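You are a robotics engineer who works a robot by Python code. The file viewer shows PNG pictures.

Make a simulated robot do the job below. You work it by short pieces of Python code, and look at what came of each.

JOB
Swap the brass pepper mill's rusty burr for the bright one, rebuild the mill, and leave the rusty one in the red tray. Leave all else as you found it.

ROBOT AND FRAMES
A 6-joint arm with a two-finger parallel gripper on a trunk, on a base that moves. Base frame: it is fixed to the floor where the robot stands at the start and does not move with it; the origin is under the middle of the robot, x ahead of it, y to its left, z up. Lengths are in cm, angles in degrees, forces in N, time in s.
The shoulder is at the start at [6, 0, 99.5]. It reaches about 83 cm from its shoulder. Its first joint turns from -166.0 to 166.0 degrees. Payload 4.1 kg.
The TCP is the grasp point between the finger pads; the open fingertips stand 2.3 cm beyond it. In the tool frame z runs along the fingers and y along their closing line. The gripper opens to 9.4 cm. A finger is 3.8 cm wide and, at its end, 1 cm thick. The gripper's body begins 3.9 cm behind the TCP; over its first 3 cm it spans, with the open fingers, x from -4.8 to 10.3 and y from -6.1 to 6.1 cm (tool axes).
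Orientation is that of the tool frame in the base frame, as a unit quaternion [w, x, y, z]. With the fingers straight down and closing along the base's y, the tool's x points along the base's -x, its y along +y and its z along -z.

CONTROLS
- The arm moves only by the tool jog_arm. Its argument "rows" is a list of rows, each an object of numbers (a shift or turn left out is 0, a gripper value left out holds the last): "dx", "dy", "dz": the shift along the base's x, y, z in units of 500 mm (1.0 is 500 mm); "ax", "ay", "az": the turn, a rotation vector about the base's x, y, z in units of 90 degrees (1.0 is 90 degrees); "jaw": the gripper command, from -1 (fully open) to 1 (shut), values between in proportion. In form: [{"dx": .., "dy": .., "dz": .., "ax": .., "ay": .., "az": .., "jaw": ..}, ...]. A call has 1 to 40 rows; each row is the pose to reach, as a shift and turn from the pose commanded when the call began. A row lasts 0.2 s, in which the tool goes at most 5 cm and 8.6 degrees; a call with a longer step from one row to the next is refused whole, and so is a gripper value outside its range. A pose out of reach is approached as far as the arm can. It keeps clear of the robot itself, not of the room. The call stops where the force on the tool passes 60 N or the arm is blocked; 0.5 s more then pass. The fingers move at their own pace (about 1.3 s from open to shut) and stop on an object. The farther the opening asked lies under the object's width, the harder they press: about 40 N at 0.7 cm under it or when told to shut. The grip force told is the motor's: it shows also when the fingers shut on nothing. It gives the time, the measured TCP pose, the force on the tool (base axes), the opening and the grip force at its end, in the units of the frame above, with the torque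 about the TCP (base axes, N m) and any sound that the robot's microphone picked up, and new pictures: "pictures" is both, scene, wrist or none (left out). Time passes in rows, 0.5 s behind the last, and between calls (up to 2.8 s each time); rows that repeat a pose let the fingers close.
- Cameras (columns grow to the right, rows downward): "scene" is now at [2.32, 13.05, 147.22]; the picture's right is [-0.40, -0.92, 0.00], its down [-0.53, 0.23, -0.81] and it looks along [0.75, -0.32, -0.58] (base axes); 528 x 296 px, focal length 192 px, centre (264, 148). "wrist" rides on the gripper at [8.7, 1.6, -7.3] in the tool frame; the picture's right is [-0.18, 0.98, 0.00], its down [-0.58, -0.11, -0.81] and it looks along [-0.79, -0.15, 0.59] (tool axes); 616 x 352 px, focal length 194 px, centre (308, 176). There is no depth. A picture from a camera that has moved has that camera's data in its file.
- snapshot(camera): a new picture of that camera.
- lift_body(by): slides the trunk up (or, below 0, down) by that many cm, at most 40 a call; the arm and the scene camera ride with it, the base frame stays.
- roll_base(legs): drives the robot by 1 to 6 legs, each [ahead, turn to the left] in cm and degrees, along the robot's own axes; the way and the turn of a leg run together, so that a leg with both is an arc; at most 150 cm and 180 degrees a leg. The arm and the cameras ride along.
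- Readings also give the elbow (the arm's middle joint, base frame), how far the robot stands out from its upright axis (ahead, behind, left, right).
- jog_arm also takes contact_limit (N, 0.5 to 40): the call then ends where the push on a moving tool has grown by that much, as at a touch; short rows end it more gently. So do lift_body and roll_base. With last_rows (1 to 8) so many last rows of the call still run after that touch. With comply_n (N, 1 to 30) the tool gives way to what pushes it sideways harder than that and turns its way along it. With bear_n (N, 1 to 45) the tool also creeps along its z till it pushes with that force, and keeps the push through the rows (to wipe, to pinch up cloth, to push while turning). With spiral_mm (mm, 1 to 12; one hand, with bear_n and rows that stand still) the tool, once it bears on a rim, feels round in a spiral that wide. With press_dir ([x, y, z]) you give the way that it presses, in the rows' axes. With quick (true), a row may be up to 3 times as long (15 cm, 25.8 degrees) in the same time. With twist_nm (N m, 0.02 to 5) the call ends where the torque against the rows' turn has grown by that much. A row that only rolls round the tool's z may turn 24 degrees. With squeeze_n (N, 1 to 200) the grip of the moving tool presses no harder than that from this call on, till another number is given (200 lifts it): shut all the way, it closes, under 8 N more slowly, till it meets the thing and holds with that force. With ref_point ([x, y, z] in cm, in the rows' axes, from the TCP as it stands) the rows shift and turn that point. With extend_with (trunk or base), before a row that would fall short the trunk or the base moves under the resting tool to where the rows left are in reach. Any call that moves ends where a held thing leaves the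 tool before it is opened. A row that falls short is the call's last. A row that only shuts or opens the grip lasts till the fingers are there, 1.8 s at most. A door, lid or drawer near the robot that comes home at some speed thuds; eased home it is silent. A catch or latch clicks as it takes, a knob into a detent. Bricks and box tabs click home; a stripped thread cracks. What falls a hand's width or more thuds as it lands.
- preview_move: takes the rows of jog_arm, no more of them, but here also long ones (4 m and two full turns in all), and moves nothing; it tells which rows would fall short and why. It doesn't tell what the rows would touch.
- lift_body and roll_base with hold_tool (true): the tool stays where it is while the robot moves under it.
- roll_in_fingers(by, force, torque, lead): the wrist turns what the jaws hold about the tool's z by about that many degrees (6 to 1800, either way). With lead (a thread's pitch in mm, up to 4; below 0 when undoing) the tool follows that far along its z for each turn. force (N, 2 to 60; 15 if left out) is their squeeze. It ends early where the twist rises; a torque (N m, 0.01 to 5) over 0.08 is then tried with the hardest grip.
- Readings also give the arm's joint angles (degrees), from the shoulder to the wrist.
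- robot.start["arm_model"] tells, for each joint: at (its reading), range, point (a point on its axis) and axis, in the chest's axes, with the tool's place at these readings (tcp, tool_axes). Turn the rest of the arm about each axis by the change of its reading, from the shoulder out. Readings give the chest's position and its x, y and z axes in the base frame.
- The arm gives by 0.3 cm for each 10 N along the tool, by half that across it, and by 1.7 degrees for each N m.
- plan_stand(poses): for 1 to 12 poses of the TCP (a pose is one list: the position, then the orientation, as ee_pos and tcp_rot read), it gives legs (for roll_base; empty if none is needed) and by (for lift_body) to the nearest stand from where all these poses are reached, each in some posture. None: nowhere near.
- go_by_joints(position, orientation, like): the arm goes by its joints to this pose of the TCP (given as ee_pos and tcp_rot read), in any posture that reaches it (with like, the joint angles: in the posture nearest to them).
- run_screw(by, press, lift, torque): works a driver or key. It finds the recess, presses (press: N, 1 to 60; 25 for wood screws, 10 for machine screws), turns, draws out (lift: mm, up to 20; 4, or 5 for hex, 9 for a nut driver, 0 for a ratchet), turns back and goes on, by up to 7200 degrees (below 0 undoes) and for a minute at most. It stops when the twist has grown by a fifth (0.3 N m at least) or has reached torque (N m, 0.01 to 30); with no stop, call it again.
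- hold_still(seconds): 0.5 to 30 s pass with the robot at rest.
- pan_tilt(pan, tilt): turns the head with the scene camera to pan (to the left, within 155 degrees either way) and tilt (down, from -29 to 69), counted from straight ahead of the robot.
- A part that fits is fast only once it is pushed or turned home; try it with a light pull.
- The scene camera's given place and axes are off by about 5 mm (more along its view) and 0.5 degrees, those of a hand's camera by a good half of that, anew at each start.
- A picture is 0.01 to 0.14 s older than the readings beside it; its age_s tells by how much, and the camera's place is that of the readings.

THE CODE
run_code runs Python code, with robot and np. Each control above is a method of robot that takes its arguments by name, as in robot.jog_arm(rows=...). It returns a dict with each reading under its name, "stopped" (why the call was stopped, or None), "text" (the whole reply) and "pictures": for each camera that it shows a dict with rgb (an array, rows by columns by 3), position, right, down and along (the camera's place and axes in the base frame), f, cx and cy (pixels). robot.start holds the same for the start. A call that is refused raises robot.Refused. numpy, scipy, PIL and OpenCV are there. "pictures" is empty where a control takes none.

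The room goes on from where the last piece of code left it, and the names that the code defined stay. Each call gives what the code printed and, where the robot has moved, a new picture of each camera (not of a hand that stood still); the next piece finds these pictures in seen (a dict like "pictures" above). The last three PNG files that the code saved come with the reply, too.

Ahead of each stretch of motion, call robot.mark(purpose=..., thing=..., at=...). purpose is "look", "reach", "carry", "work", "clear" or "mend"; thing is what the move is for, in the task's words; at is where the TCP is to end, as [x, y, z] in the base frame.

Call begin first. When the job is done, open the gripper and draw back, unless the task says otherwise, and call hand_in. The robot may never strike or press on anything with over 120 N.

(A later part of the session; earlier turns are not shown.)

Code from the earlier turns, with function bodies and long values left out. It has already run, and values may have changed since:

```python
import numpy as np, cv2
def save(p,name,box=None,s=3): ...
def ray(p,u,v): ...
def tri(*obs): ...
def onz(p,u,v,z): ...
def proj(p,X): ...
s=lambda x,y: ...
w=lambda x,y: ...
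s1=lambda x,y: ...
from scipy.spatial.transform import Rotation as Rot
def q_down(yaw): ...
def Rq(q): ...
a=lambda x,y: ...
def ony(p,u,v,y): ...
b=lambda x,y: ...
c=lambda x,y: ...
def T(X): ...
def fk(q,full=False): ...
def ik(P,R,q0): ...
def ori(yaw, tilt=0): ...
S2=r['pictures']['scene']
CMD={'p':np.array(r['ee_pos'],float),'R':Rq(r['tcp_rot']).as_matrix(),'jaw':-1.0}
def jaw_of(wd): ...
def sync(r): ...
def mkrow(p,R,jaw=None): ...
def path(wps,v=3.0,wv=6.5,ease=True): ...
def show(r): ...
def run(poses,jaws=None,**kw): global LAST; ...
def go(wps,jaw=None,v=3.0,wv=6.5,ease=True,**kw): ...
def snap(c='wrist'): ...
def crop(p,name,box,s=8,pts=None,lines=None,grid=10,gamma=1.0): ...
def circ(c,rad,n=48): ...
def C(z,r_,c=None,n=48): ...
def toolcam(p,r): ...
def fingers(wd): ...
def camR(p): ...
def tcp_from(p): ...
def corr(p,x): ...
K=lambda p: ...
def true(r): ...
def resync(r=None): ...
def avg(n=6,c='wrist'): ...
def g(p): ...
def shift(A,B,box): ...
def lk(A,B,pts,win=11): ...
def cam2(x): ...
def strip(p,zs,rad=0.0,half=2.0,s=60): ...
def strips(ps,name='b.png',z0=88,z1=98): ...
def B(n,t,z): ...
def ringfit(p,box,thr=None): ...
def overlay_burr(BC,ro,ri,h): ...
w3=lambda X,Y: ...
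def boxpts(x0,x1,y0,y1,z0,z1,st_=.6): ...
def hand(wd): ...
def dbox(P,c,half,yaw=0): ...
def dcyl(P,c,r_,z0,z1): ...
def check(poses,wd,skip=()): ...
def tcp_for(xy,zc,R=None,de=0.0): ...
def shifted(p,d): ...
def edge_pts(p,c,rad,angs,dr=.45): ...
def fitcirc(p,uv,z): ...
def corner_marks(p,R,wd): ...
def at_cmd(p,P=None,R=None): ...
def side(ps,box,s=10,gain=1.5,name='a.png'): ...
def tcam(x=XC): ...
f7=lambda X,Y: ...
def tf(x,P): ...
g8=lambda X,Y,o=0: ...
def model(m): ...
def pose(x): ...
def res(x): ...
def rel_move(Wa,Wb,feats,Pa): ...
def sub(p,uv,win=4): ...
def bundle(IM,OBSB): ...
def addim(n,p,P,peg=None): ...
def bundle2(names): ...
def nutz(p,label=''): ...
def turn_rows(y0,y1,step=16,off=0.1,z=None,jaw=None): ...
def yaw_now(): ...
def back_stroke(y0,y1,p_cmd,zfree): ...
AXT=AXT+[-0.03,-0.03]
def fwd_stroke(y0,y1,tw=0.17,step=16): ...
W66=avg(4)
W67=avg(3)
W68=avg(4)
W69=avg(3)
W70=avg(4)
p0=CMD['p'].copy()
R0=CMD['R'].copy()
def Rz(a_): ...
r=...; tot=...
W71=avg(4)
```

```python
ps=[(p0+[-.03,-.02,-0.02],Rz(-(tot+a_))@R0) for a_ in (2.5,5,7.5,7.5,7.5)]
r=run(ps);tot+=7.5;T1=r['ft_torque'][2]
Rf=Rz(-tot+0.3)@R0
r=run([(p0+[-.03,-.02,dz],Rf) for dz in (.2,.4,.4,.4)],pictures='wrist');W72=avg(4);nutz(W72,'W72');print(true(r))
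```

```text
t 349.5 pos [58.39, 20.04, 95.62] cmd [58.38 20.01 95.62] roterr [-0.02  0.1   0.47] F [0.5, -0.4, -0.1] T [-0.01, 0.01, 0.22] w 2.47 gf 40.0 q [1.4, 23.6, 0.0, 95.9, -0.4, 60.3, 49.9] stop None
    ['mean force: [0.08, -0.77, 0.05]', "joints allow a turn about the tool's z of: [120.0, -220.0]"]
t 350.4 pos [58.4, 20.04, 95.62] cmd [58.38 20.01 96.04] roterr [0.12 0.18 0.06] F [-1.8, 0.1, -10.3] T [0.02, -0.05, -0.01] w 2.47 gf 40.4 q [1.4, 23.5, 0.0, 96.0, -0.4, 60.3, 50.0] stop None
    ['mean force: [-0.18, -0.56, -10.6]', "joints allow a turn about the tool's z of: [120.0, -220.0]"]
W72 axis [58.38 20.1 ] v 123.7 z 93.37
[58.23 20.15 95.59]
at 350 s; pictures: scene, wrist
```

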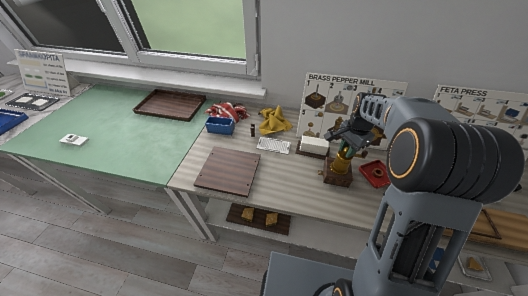

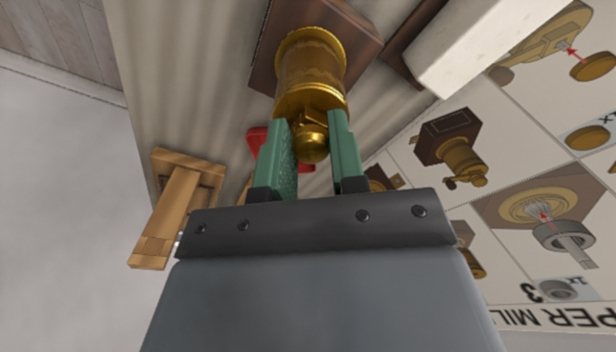

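```python
END=np.array([47.0,9.0,104.0])
robot.mark(purpose="clear",thing="brass pepper mill",at=list(END))
pr=p0+[-.03,-.02,0]
r=run([(pr,Rf),(pr,Rf)],[None,jaw_of(4.0)])
ps=path([(pr+[0,0,4.5],Rf),(pr+[-4,-3.5,8],ori(-5)),(END,ori(35))],v=2.6)
r=run(ps,[None]*3+[-1.0]*(len(ps)-3),pictures='both')
W73=avg(5);S73=avg(5,'scene')
save(W73['rgb'][::-1,::-1],'a.png',(100,120,470,352),4)
side([S2,S73],(200,60,420,220),4,gain=1.1,name='b.png')
```

```text
t 351.3 pos [58.43, 20.06, 95.67] cmd [58.38 20.01 95.64] roterr [-0.02  0.1   0.06] F [0.3, -0.4, -0.4] T [0.01, 0.04, 0.01] w 4.02 gf 0.0 q [1.4, 23.6, 0.0, 95.8, -0.4, 60.4, 50.0] stop None
    ["joints allow a turn about the tool's z of: [120.0, -220.0]"]
t 354.6 pos [46.86, 9.03, 103.85] cmd [ 47.   9. 104.] roterr [-0.03  0.47  0.17] F [0.8, -0.5, 0.1] T [-0.02, 0.04, 0.03] w 9.42 gf 0.1 q [12.8, -5.5, 0.0, 117.6, 0.1, 68.3, -26.2] stop None
    ["joints allow a turn about the tool's z of: [190.0, -140.0]"]
at 355 s; pictures: scene, wrist, a.png, b.png
```

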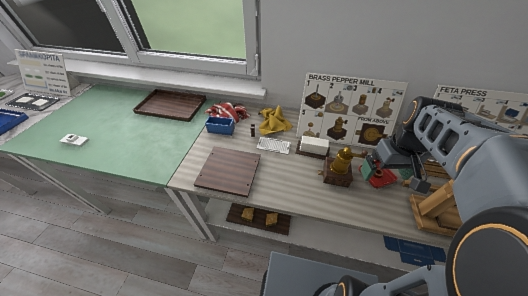

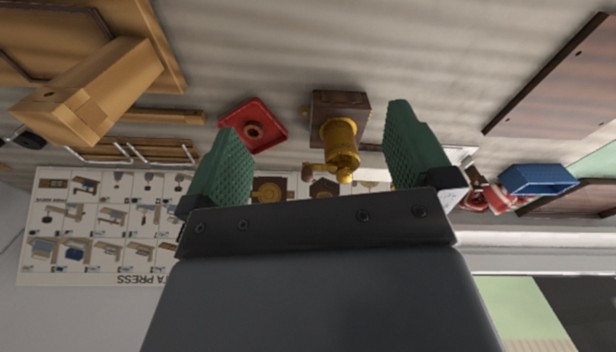

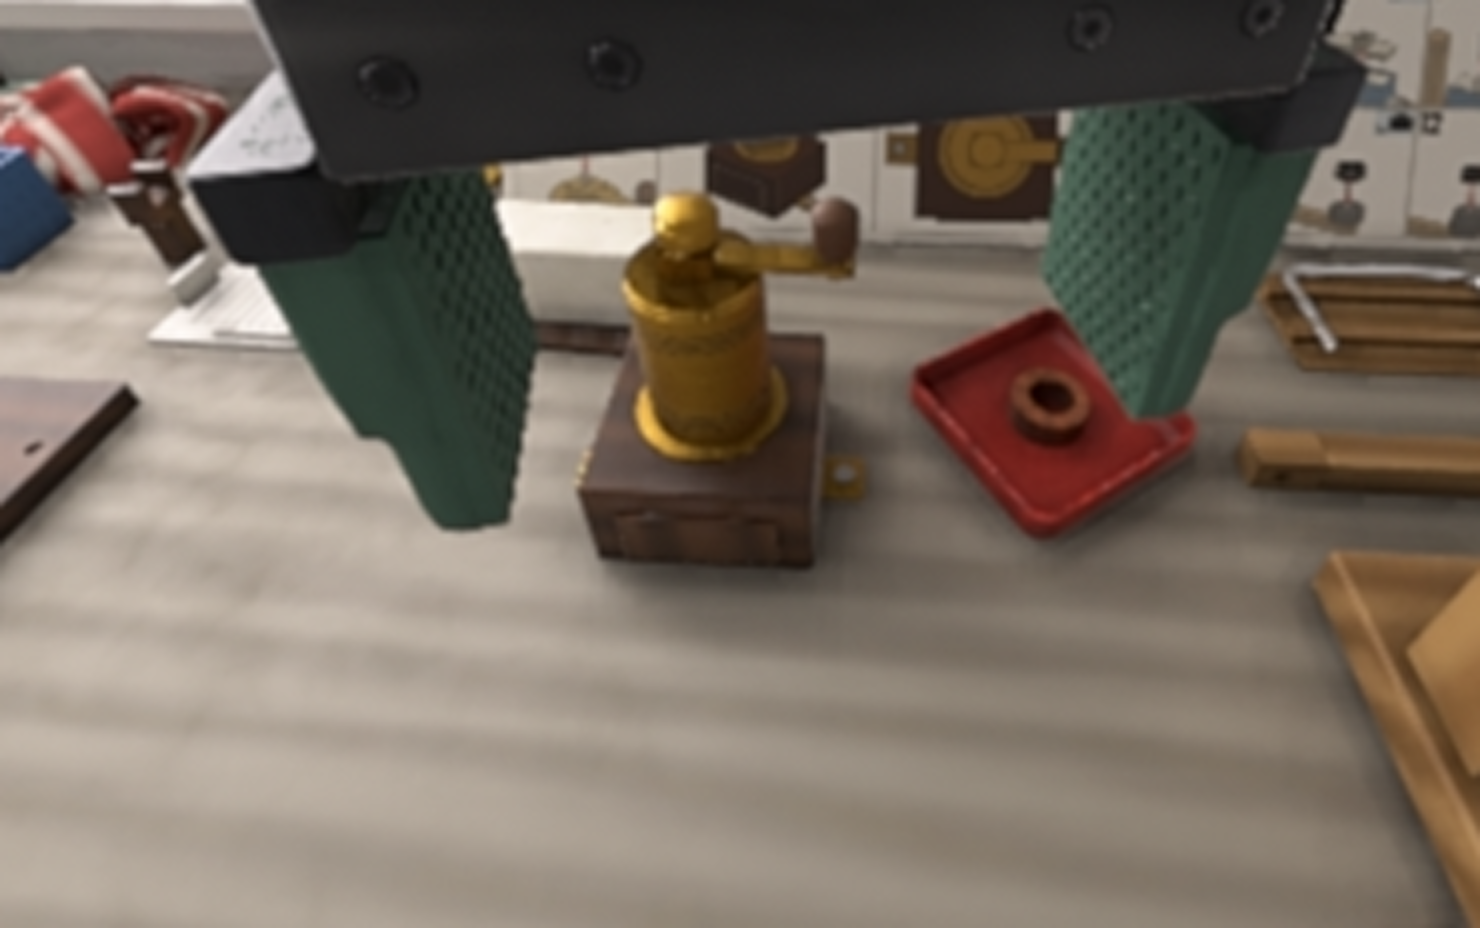

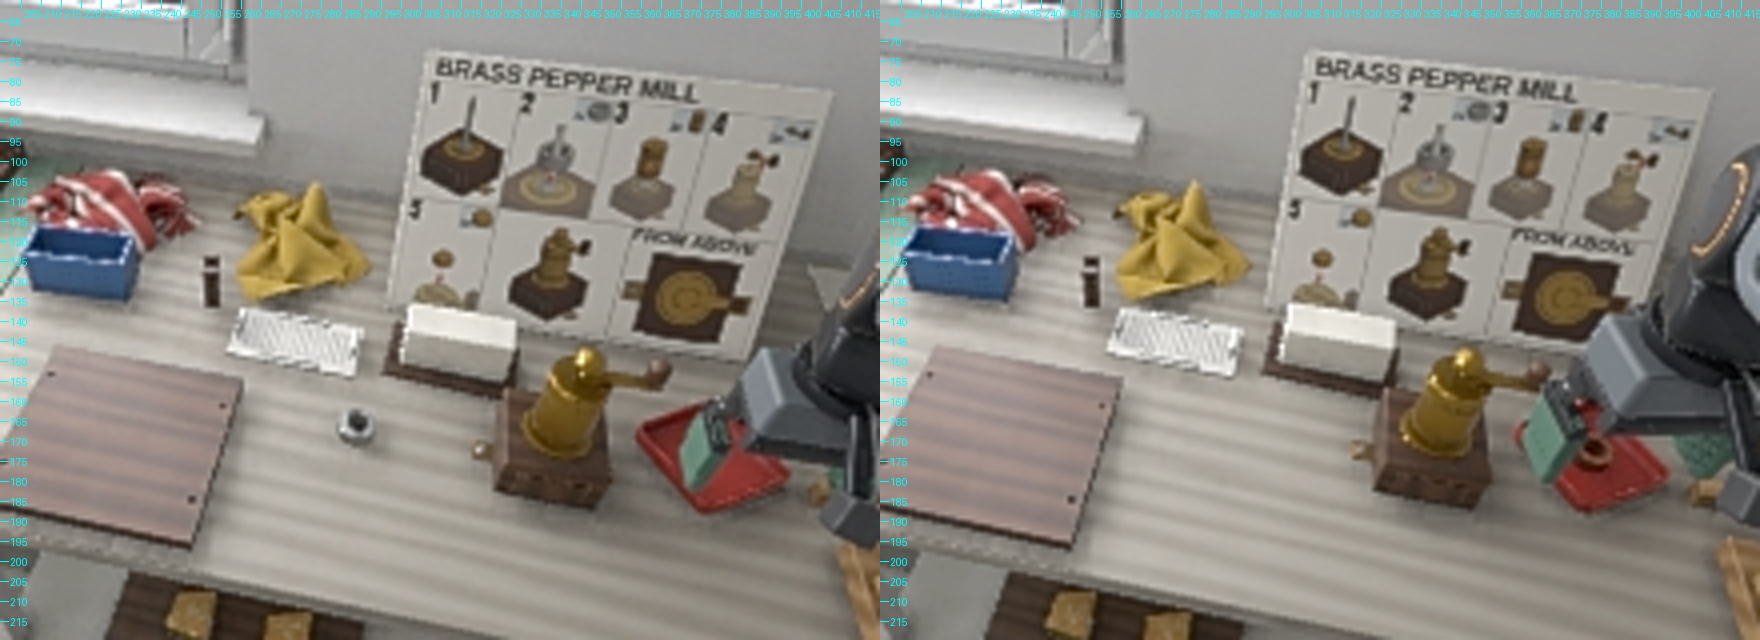

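Request:
hand_in()

```text
Handed in.
```

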